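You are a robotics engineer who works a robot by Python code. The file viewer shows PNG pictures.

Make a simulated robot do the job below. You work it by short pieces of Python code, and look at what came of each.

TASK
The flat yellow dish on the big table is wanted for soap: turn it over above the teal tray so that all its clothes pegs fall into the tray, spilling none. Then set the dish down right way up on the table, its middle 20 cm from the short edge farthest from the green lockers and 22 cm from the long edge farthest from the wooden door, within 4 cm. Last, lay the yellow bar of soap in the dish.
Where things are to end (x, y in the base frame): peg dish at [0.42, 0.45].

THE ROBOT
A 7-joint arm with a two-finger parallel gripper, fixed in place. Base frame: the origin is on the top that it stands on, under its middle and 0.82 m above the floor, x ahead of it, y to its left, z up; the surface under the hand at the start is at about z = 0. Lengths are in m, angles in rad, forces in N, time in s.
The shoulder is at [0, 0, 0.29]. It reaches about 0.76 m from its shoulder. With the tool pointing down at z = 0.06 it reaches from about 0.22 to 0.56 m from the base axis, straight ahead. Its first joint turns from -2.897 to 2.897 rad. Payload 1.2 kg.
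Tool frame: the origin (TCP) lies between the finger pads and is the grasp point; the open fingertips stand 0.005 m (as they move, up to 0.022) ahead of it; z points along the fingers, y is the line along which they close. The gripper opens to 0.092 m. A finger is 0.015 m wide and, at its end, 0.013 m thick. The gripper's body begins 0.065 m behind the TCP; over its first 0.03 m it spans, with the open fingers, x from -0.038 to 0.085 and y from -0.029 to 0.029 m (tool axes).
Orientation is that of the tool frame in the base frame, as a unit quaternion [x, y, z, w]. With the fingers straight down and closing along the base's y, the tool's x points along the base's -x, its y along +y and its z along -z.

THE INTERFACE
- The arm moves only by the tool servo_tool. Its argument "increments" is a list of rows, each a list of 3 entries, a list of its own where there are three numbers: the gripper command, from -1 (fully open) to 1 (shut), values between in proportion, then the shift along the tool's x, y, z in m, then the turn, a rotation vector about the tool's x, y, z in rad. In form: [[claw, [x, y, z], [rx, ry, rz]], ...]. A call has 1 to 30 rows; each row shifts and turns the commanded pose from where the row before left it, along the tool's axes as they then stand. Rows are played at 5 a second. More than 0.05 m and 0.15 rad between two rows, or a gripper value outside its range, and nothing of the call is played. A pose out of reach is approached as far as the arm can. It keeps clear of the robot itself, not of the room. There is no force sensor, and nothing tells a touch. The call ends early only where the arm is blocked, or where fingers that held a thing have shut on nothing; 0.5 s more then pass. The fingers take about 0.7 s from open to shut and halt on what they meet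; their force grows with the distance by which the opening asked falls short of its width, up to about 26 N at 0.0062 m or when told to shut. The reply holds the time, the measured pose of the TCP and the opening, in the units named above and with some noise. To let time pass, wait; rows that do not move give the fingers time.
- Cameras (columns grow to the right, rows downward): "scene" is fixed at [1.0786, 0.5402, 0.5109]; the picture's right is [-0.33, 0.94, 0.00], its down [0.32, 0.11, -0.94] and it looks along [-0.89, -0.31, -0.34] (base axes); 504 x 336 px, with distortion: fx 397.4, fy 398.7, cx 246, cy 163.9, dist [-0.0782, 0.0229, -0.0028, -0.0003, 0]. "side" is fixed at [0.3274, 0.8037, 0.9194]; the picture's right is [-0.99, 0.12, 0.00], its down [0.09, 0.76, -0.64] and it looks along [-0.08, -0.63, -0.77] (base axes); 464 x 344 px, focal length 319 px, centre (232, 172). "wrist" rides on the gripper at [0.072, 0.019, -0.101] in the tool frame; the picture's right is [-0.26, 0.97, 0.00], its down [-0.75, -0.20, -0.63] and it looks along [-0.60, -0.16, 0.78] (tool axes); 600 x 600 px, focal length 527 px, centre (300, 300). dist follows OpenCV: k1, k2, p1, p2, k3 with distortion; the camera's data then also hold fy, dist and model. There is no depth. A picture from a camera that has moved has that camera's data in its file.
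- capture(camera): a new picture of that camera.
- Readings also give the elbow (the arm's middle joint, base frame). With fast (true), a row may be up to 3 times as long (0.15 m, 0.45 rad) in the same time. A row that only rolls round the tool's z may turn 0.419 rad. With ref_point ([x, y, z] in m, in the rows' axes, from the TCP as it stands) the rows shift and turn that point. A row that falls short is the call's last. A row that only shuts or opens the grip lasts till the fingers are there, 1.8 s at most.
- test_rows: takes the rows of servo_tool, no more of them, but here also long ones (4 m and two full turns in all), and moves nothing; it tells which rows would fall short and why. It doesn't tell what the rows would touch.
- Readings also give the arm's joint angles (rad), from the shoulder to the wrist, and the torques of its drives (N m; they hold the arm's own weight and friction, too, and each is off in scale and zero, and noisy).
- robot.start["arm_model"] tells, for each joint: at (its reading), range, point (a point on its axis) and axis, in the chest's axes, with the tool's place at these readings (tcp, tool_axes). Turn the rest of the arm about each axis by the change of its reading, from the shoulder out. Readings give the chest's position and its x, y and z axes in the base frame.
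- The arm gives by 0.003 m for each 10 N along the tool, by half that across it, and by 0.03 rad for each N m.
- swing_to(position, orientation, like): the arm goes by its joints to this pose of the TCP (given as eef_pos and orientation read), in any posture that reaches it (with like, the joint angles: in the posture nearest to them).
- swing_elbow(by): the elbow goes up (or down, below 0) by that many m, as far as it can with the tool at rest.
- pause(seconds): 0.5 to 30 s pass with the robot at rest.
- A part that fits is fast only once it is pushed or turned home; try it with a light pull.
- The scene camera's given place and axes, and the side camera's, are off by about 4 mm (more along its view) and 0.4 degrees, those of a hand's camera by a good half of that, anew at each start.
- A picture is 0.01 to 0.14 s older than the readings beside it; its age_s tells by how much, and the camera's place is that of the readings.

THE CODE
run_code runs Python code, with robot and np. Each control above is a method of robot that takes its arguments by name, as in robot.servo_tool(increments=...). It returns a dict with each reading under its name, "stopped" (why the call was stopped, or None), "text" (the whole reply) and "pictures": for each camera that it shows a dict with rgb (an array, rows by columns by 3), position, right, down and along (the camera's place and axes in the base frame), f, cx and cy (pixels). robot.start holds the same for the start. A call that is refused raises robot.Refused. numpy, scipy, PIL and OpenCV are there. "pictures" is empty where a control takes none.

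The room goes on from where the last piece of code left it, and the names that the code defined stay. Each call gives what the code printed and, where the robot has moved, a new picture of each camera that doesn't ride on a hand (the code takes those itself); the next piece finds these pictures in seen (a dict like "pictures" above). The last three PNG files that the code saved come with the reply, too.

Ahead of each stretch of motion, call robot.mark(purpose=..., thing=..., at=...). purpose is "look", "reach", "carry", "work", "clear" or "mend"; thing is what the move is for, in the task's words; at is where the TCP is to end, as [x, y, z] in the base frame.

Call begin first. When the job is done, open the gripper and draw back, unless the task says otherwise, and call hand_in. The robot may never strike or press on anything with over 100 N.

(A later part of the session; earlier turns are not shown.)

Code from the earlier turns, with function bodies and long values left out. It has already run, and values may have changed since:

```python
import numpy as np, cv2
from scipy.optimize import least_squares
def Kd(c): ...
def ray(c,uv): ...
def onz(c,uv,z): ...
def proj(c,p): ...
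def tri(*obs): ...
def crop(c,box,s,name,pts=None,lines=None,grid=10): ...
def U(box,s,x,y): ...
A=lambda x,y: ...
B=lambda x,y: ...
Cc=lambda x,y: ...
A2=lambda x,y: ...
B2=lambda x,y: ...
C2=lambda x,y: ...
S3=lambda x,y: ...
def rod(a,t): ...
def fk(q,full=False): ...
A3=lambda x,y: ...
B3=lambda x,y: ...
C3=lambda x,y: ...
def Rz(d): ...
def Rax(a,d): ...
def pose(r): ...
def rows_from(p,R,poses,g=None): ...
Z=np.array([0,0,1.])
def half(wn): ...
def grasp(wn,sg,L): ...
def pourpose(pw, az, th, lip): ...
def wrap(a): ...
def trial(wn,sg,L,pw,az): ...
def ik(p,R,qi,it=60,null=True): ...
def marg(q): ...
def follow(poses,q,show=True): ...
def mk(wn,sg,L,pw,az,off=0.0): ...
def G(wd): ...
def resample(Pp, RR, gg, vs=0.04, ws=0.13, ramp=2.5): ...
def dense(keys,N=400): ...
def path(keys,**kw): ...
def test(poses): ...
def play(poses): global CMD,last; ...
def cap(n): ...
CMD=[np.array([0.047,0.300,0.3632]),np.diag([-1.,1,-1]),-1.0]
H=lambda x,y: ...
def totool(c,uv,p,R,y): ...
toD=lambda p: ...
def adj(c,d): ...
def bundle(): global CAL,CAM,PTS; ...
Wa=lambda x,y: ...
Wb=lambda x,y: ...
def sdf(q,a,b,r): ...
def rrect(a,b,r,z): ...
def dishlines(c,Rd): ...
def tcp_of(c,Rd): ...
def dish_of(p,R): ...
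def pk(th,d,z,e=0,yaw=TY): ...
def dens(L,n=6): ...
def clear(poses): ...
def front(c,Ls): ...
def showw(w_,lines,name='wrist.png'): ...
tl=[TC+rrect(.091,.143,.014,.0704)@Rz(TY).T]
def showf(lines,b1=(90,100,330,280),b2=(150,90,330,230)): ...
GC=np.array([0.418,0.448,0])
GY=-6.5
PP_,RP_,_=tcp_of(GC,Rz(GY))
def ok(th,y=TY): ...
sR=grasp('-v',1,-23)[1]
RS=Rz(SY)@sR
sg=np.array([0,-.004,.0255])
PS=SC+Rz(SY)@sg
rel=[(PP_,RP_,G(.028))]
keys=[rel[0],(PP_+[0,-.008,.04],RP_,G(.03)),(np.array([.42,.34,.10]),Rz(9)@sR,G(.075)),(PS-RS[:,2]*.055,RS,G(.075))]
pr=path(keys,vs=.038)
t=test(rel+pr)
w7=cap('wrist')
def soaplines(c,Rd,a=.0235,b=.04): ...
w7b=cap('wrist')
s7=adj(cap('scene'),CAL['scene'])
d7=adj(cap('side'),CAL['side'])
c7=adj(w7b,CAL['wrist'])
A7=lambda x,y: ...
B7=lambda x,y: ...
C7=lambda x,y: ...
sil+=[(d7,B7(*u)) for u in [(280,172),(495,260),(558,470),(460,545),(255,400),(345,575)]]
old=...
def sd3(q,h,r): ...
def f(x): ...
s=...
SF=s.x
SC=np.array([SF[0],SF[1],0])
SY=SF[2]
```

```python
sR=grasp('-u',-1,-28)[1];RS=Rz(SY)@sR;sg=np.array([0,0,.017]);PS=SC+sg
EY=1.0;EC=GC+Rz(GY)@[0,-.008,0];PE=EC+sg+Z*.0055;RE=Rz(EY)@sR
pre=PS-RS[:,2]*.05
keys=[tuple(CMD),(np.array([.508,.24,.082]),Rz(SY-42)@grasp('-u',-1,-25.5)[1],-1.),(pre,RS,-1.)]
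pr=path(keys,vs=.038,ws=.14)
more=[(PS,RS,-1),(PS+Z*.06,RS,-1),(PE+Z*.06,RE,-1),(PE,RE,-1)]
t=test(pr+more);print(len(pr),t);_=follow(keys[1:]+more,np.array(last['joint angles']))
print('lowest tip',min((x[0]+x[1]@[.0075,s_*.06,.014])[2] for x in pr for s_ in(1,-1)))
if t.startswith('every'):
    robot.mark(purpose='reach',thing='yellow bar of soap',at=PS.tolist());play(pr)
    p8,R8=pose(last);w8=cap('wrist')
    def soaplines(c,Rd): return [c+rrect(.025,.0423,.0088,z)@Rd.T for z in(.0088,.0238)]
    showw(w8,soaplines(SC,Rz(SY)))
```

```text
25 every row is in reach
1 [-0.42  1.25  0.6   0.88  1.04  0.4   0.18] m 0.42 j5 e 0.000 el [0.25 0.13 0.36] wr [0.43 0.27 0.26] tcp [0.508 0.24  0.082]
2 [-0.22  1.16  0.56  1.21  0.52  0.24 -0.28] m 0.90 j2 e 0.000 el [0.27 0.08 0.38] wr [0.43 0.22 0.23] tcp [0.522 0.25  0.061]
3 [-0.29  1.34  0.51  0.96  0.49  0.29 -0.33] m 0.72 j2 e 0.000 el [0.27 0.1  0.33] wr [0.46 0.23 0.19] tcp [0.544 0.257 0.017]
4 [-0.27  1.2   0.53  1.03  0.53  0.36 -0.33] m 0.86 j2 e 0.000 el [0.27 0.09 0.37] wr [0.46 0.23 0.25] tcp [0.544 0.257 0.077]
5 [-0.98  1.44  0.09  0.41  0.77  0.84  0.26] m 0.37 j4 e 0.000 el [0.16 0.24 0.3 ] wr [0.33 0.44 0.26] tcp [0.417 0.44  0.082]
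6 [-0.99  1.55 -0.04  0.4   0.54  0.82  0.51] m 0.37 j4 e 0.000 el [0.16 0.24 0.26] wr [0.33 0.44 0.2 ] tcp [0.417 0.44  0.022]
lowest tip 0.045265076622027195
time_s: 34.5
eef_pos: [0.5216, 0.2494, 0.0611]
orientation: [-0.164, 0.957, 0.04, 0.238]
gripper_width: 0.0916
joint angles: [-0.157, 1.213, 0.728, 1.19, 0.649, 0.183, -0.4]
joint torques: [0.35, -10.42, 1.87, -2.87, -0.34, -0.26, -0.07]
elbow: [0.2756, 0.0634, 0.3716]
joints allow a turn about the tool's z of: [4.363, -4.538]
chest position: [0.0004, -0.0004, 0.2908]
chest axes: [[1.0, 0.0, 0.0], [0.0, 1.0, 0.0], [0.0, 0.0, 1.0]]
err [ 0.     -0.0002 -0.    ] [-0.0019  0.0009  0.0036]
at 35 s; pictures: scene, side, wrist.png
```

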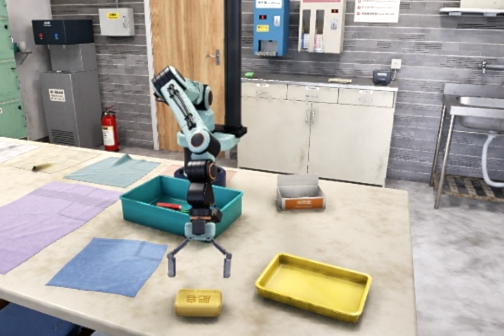

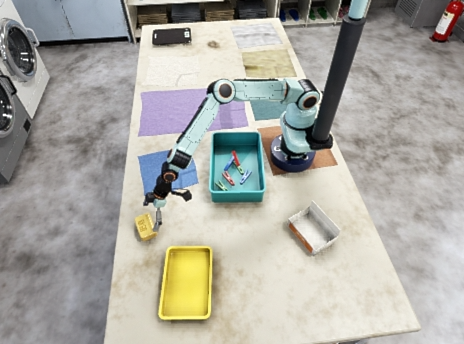

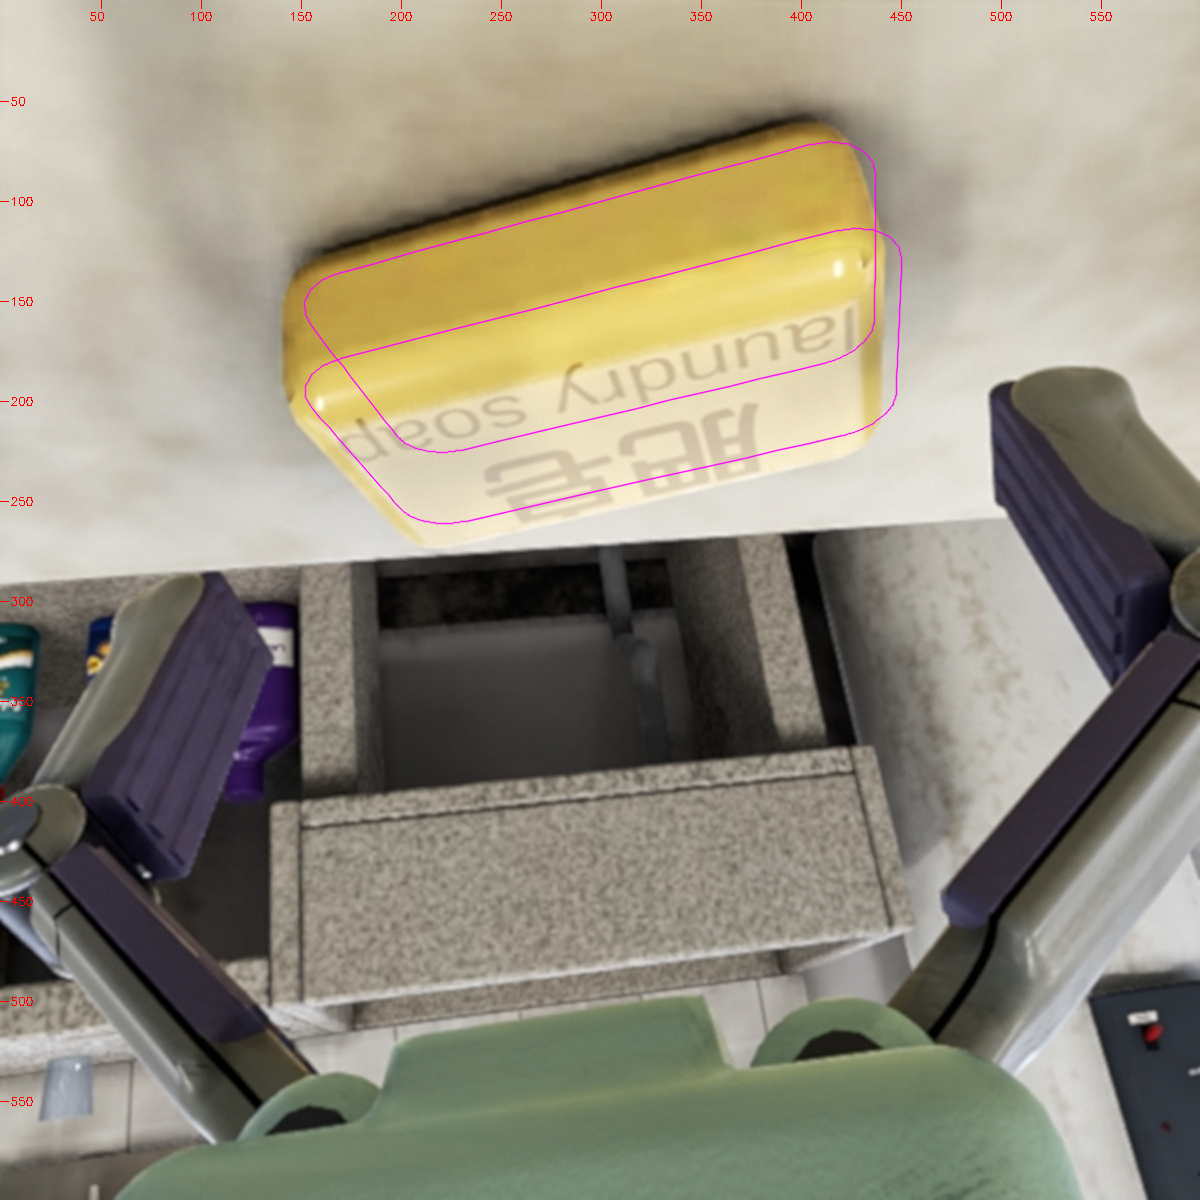

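```python
reads=[robot.capture(camera='wrist')['pictures']['wrist'] for _ in range(3)]
print([r_['position'] for r_ in reads],w8['position'])
c8=adj(w8,CAL['wrist'])
new=[(c8,H(*u)) for u in [(400,234),(700,148),(815,122),(862,180),(884,262),(882,380),(860,452),(700,488),(500,536),(420,545),(340,470),(284,385),(284,310)]]
def f2(x):
    h=np.array([SF[3],x[3],SF[5]]);c=np.array([x[0],x[1],h[2]+x[4]]);o=[x[4]/.001]
    for cam,u in new:
        p,r=ray(cam,u);d=np.linalg.norm(c-p);X=p+np.outer(np.linspace(d-.06,d+.06,600),r)
        o.append(sd3((X-c)@Rz(x[2]),h,SF[6]).min()/.0004)
    return o
s=least_squares(f2,[SC[0],SC[1],SY,SF[4],0],x_scale=[.001,.001,1,.001,.001]);print(s.x,np.round(s.fun,1))
print('soap in tool',R8.T@(np.array([s.x[0],s.x[1],.017])-p8))
for y,u in((-.046,H(213,574)),(.046,H(992,388))):
    o,r=ray(c8,u);o=R8.T@(o-p8);r=R8.T@r;print('pad tip at x=.0075',o+r*(.0075-o[0])/r[0])
```

```text
[array([0.41  , 0.2299, 0.1166]), array([0.41  , 0.2299, 0.1166]), array([0.41  , 0.2299, 0.1166])] [0.41   0.2299 0.1166]
[ 0.5441  0.2549 19.5502  0.0426 -0.0006] [-0.6 -0.9 -0.4  0.4  0.2 -0.2 -0.6  1.1 -0.9  0.3 -0.8 -0.9  0.6  0.6]
soap in tool [ 0.0003 -0.0022  0.0498]
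pad tip at x=.0075 [ 0.0075 -0.0494  0.0037]
pad tip at x=.0075 [0.0075 0.0452 0.0049]
at 35 s; pictures: none, as the robot has not moved
```

```python
PS=PS+RS@np.array([0,-.0022,0])
po=path([tuple(CMD),(PS-RS[:,2]*.033,RS,-1.),(PS,RS,-1.)],vs=.014)
po.append((PS,RS,G(.074)))
t=test(po);print(len(po),t)
if t.startswith('every'):
    robot.mark(purpose='reach',thing='yellow bar of soap',at=PS.tolist());play(po)
    p9,R9=pose(last);w9=cap('wrist');showw(w9,soaplines(PS-sg,Rz(SY)))
    crop(cap('scene'),(140,240,260,330),8,'a.png')
```

```text
7 every row is in reach
time_s: 36.8
eef_pos: [0.5445, 0.2552, 0.0172]
orientation: [-0.163, 0.957, 0.041, 0.238]
gripper_width: 0.0853
joint angles: [-0.237, 1.375, 0.654, 0.937, 0.597, 0.239, -0.459]
joint torques: [0.55, -10.33, 1.19, -2.87, -0.02, -0.15, -0.05]
elbow: [0.2746, 0.086, 0.3224]
joints allow a turn about the tool's z of: [4.712, -4.887]
chest position: [0.0004, -0.0004, 0.2908]
chest axes: [[1.0, 0.0, 0.0], [0.0, 1.0, 0.0], [0.0, 0.0, 1.0]]
err [ 0.     -0.0001  0.0002] [0.0005 0.0013 0.0022]
at 37 s; pictures: scene, side, wrist.png, a.png
```

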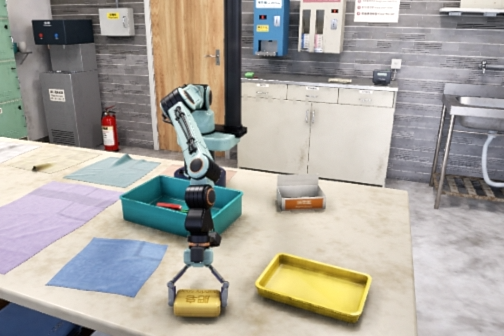

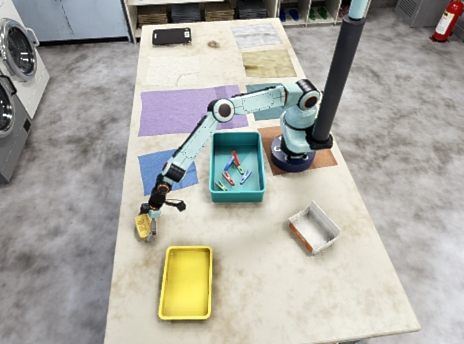

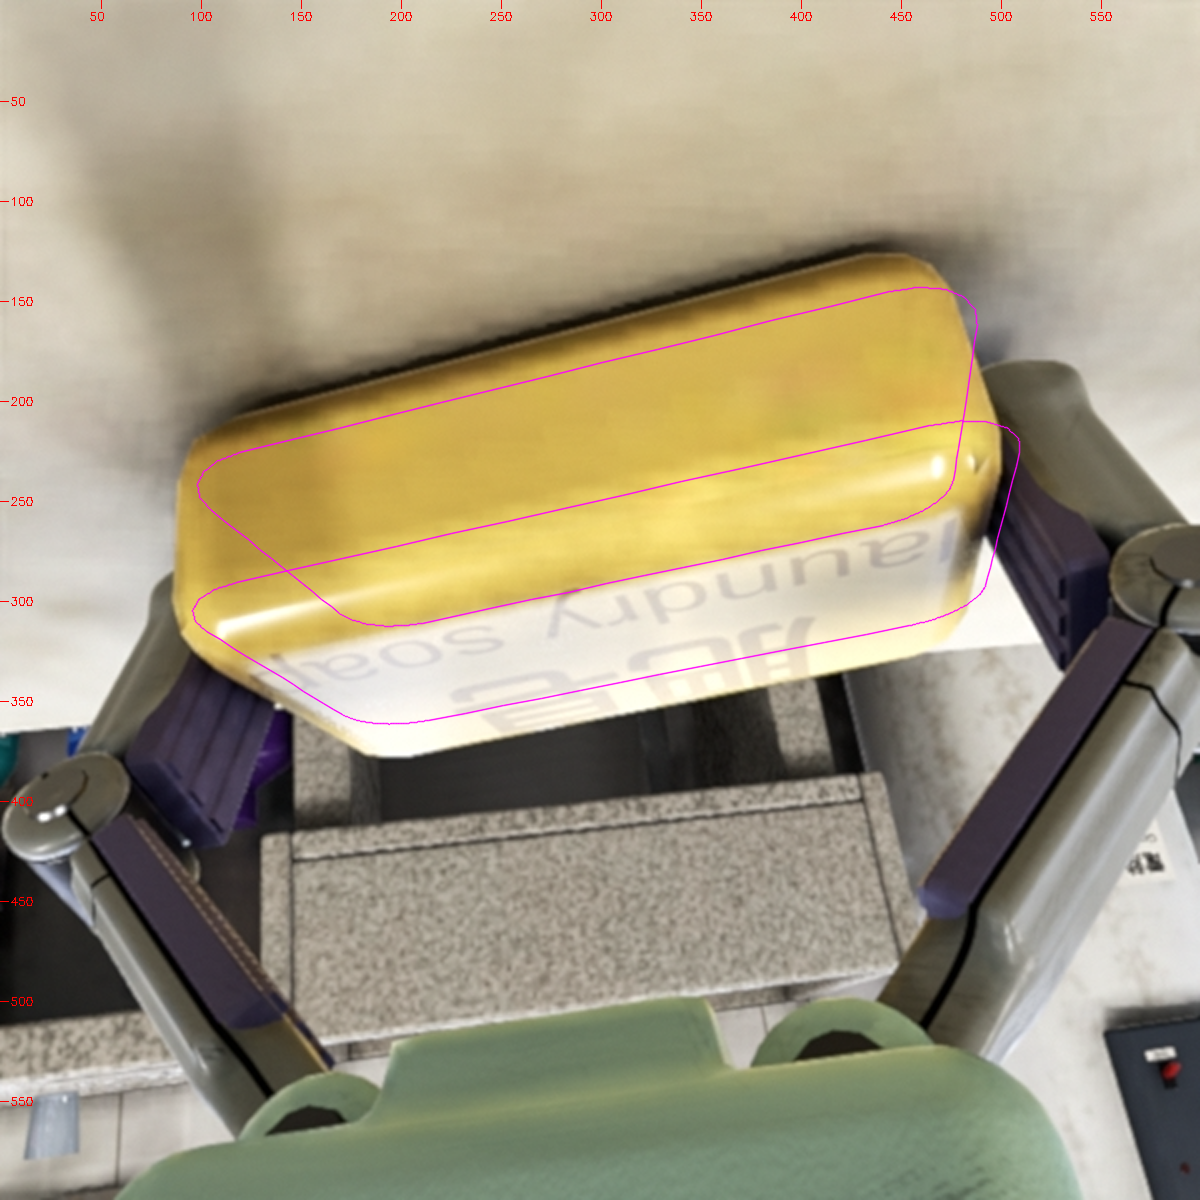

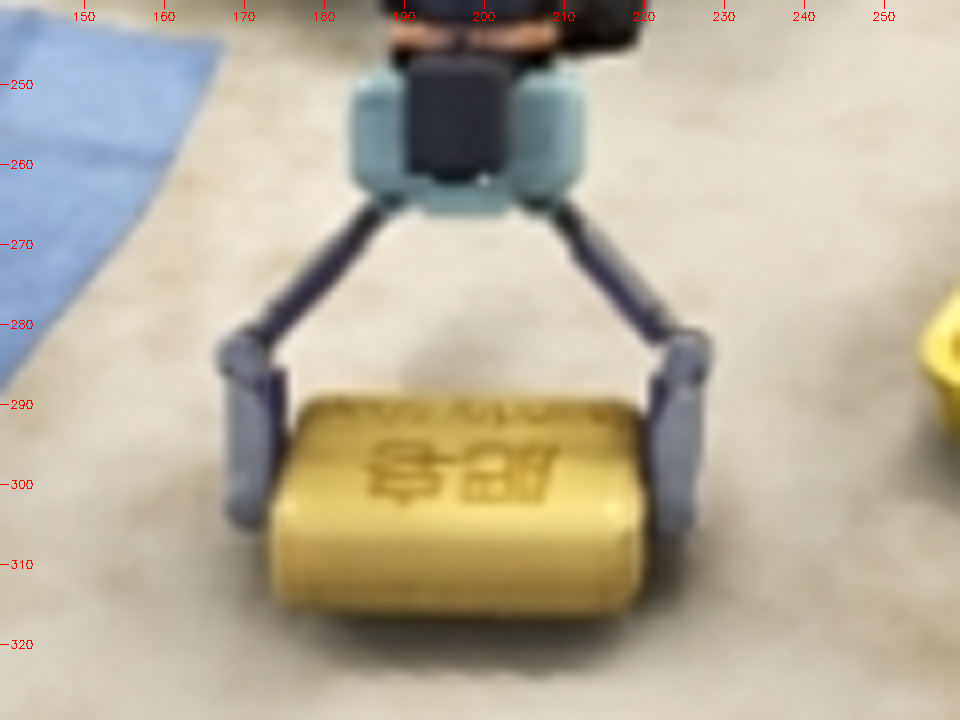

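```python
g=G(.074);PE=EC+sg+Z*.005;EY=2.0;RE=Rz(EY)@sR
keys=[tuple(CMD),(PS+[-.004,.004,.035],RS,g),(np.array([.48,.345,.088]),Rz(11)@sR,g),(PE+[.002,-.004,.04],RE,g),(PE,RE,g)]
Pp,RR,gg=dense(keys)
po=resample(Pp,RR,gg,vs=np.interp(Pp[1:,2],[.028,.075],[.012,.036]))
t=test(po);print(len(po),t)
if t.startswith('every'):
    robot.mark(purpose='carry',thing='yellow bar of soap',at=PE.tolist());play(po)
    p10,R10=pose(last);w10=cap('wrist');showw(w10,soaplines(PE-sg,Rz(EY))+dishlines(GC,Rz(GY))[1:2])
    crop(cap('scene'),(240,220,390,336),8,'a.png')
```

```text
14 every row is in reach
time_s: 39.9
eef_pos: [0.4178, 0.4399, 0.0213]
orientation: [-0.017, 0.97, 0.005, 0.243]
gripper_width: 0.0853
joint angles: [-0.986, 1.611, 0.058, 0.278, 0.684, 0.819, 0.332]
joint torques: [0.39, -11.66, -0.57, -4.15, 0.26, -0.6, -0.07]
elbow: [0.1586, 0.2411, 0.2487]
joints allow a turn about the tool's z of: [2.618, -4.712]
chest position: [0.0004, -0.0004, 0.2908]
chest axes: [[1.0, 0.0, 0.0], [0.0, 1.0, 0.0], [0.0, 0.0, 1.0]]
err [ 0.0007 -0.0002 -0.0007] [ 0.0015 -0.0022  0.0005]
at 40 s; pictures: scene, side, wrist.png, a.png
```

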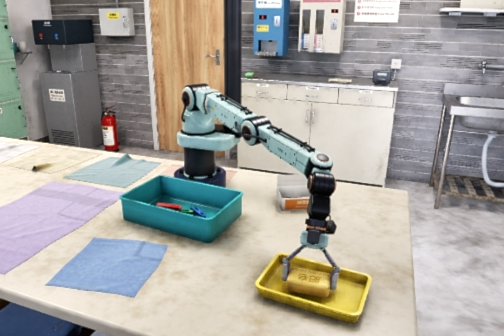

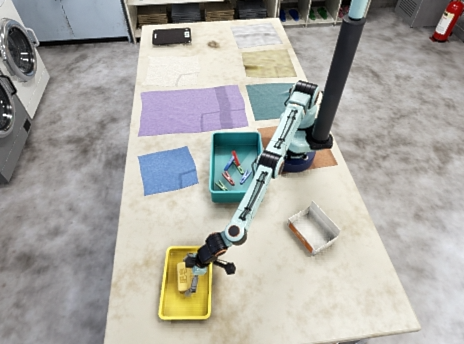

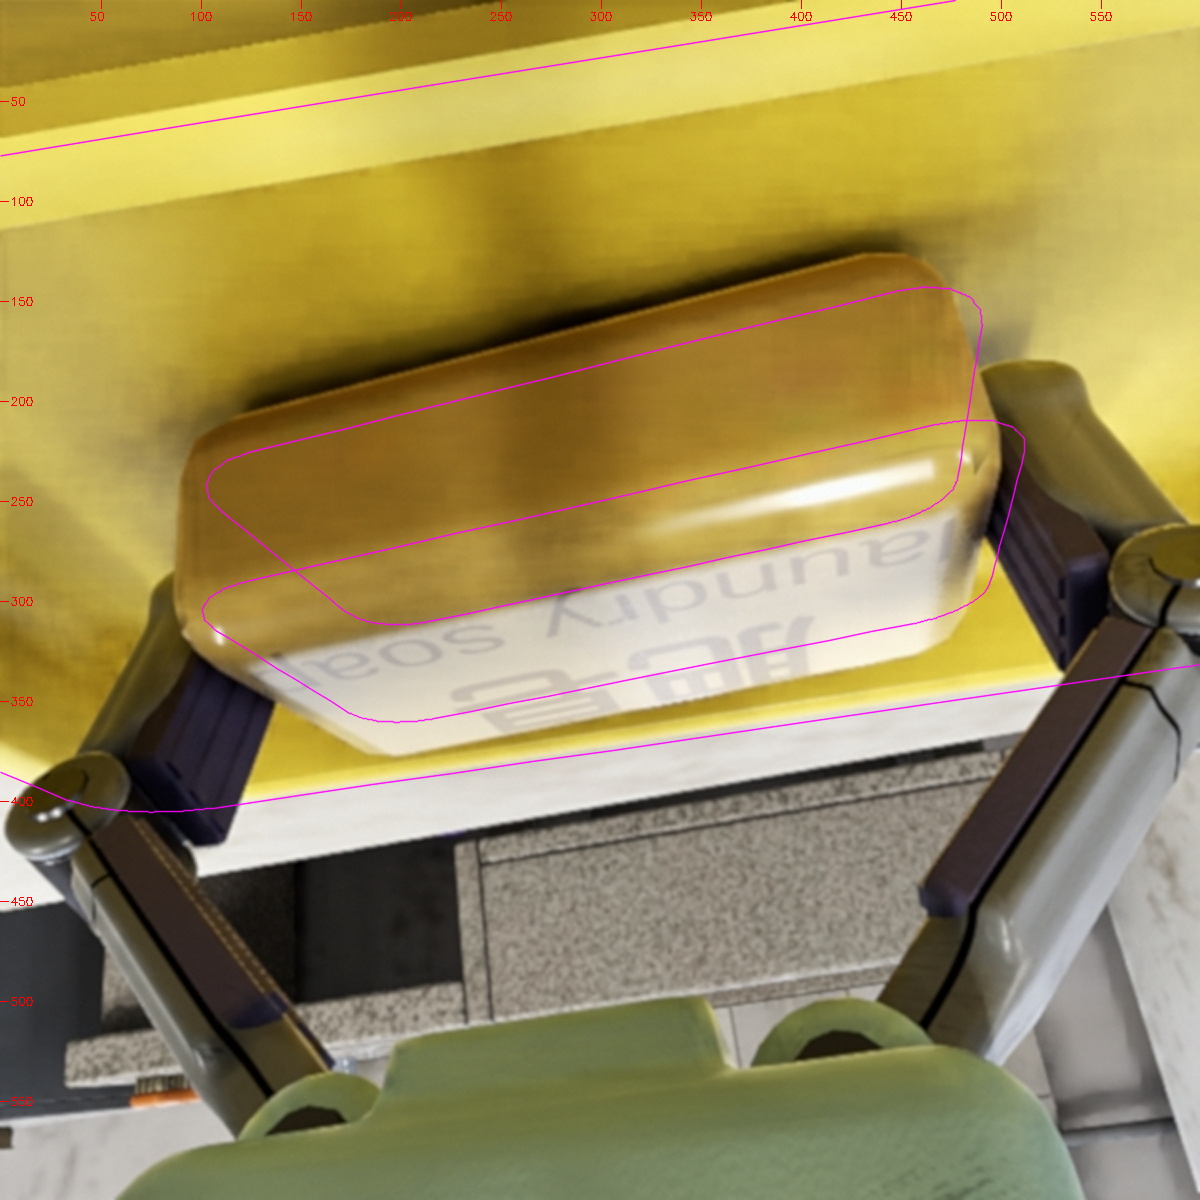

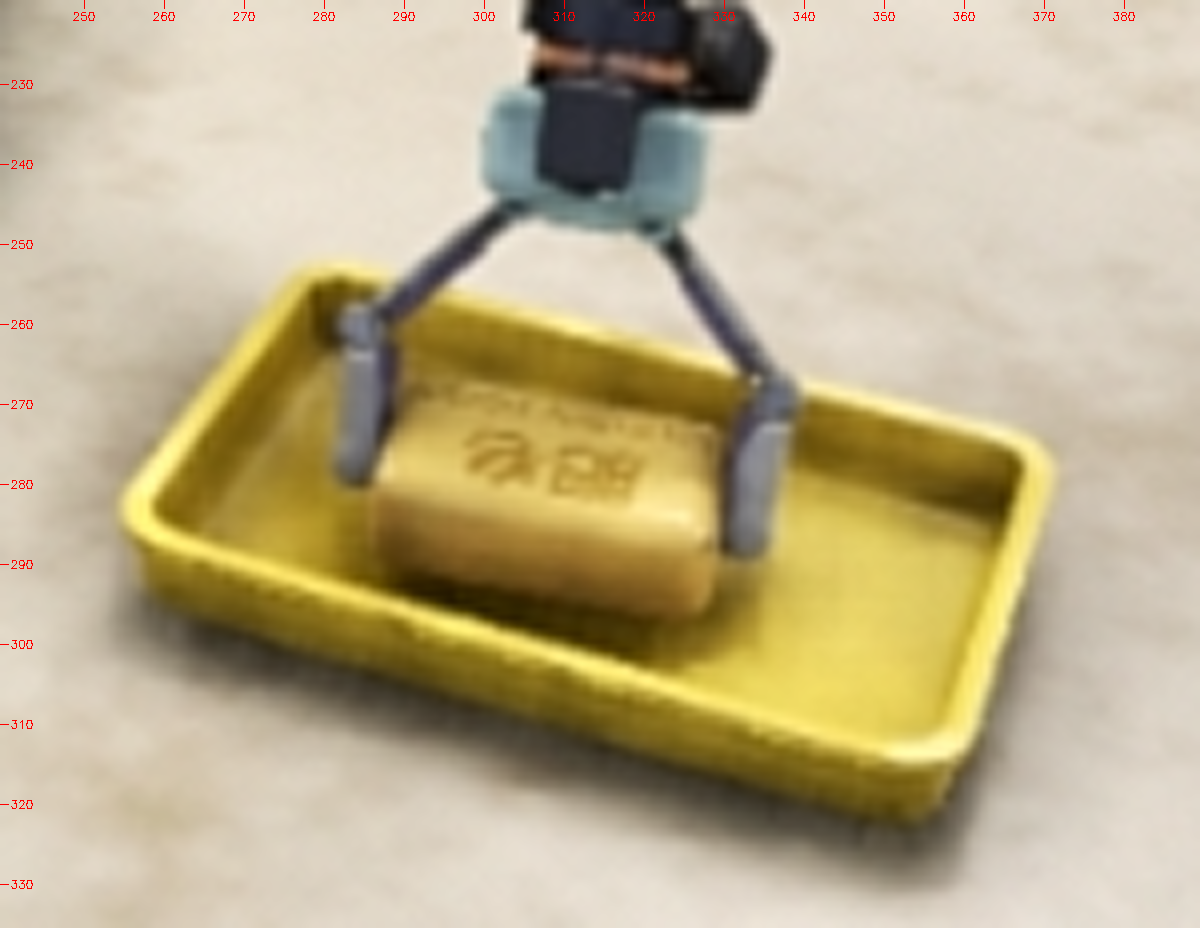

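```python
end=PE-RE[:,2]*.17
po=[(PE,RE,-1.)]+path([(PE,RE,-1.),(end,RE,-1.)],vs=.033)
t=test(po);print(len(po),t)
if t.startswith('every'):
    robot.mark(purpose='clear',thing='yellow bar of soap',at=end.tolist());play(po)
sF=adj(cap('scene'),CAL['scene']);dF=adj(cap('side'),CAL['side'])
crop(sF,(100,160,430,336),4,'a.png',lines=tl+dishlines(GC,Rz(GY))[1:2],grid=20)
crop(dF,(100,120,350,344),5,'b.png',lines=tl+dishlines(GC,Rz(GY))[1:2],grid=20)
print('long edge',[onz(CAM['sd'],S3(*u),0) for u in [(313,1030),(425,76)]],'short edge',[onz(CAM['sc'],S3(*u),0) for u in [(1222,572),(1250,1000)]])
```

```text
9 every row is in reach
time_s: 42.4
eef_pos: [0.3364, 0.4367, 0.1718]
orientation: [-0.018, 0.97, 0.006, 0.242]
gripper_width: 0.0918
joint angles: [-0.956, 1.009, 0.435, 0.993, 1.035, 0.583, 0.26]
joint torques: [-0.26, -10.27, 0.45, -3.38, 0.21, -0.27, -0.07]
elbow: [0.1425, 0.2201, 0.421]
joints allow a turn about the tool's z of: [2.967, -4.189]
chest position: [0.0004, -0.0004, 0.2908]
chest axes: [[1.0, 0.0, 0.0], [0.0, 1.0, 0.0], [0.0, 0.0, 1.0]]
err [-0.0009 -0.0006 -0.0003] [ 0.0029 -0.0002  0.0029]
long edge [array([0.6359, 0.5817, 0.    ]), array([ 0.6482, -1.1552,  0.    ])] short edge [array([-0.1911,  0.645 ,  0.    ]), array([0.4755, 0.6474, 0.    ])]
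at 42 s; pictures: scene, side, a.png, b.png
```

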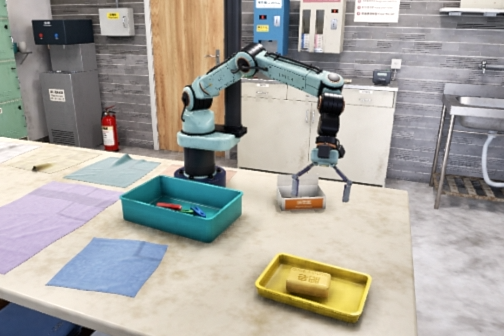

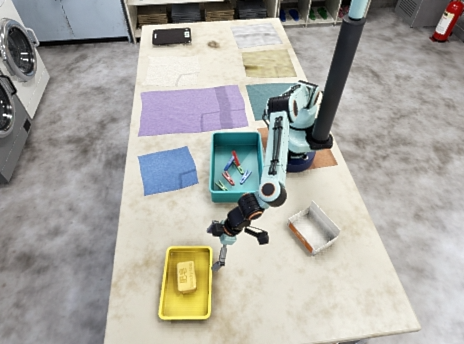

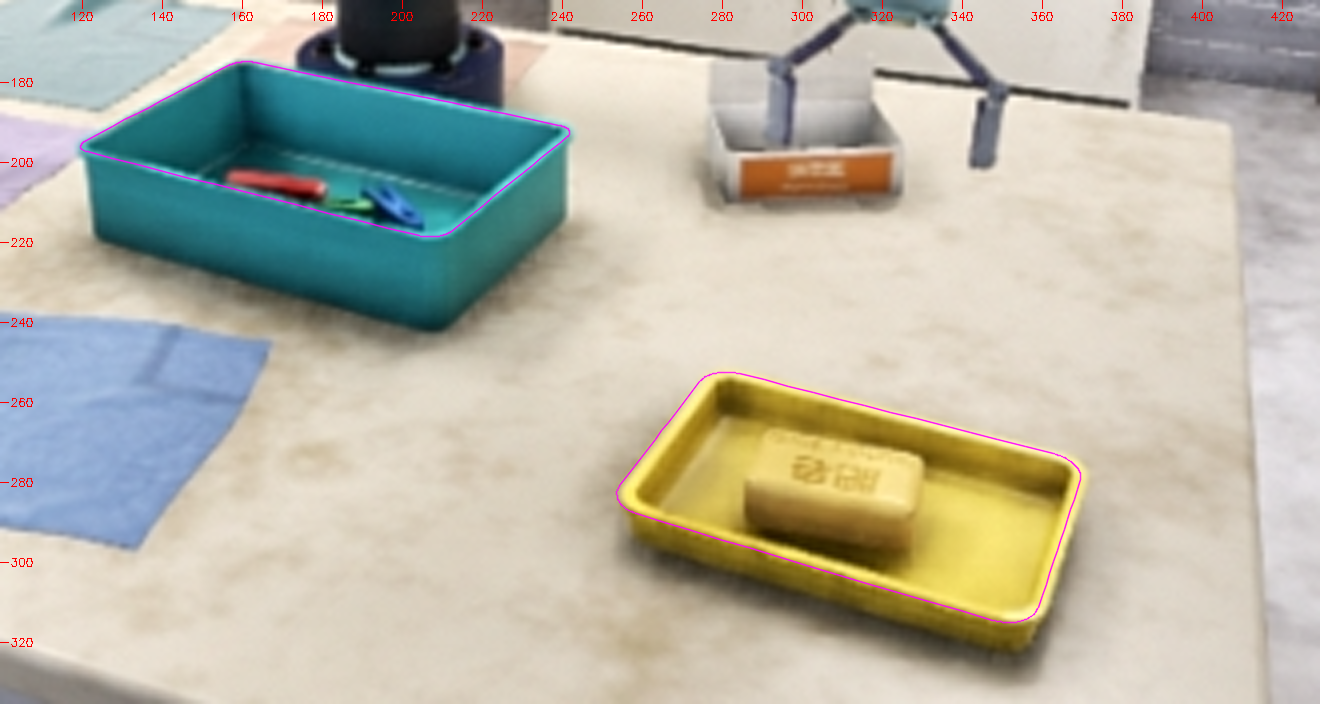

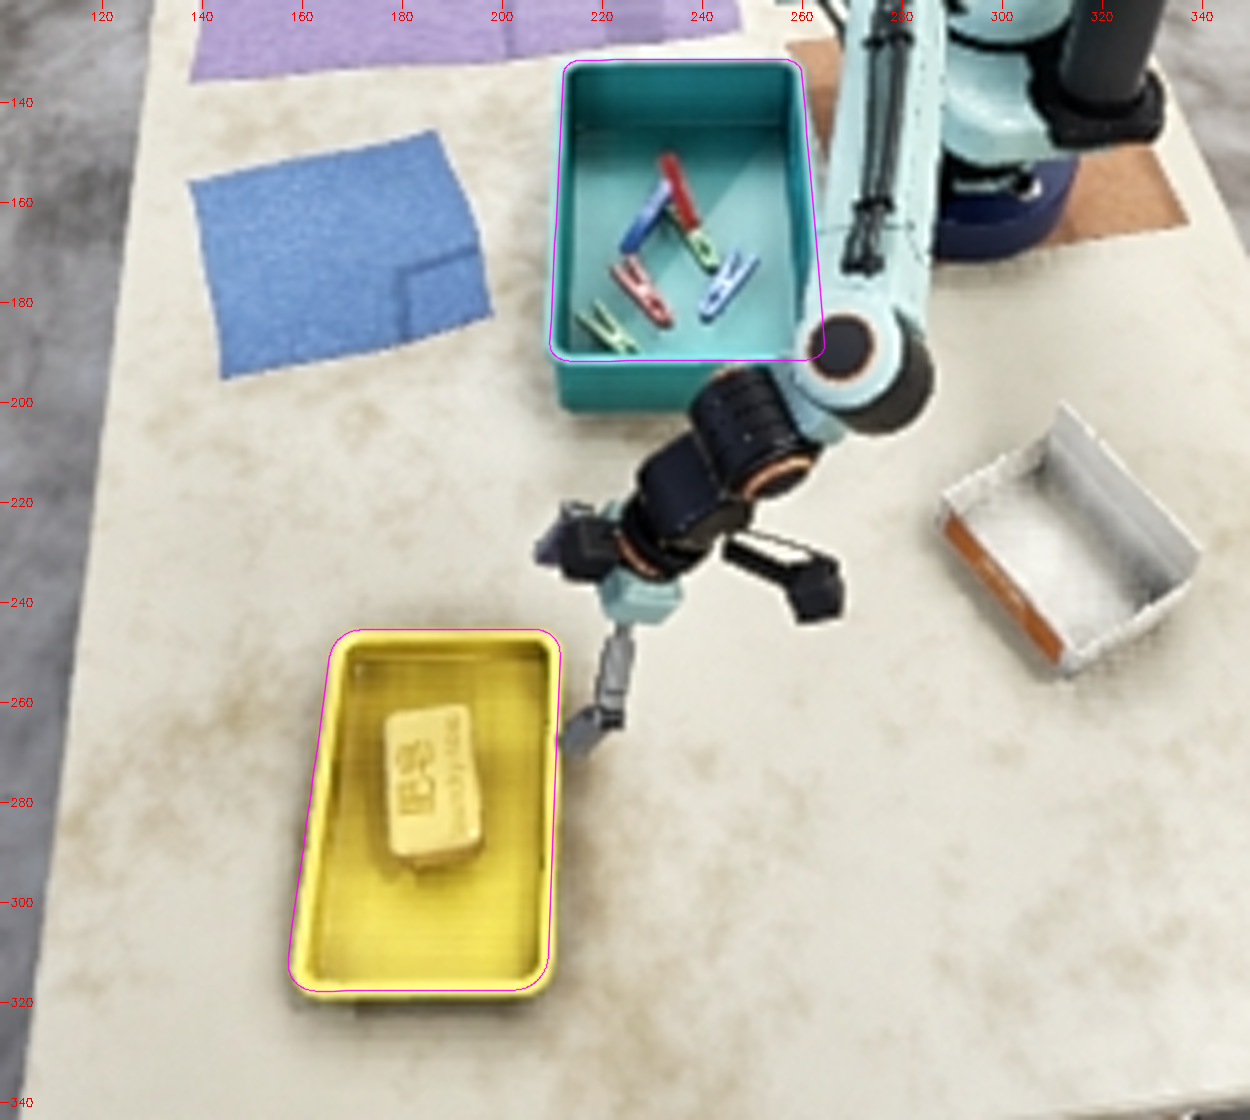

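Request:
hand_in()

```text
Handed in.
```

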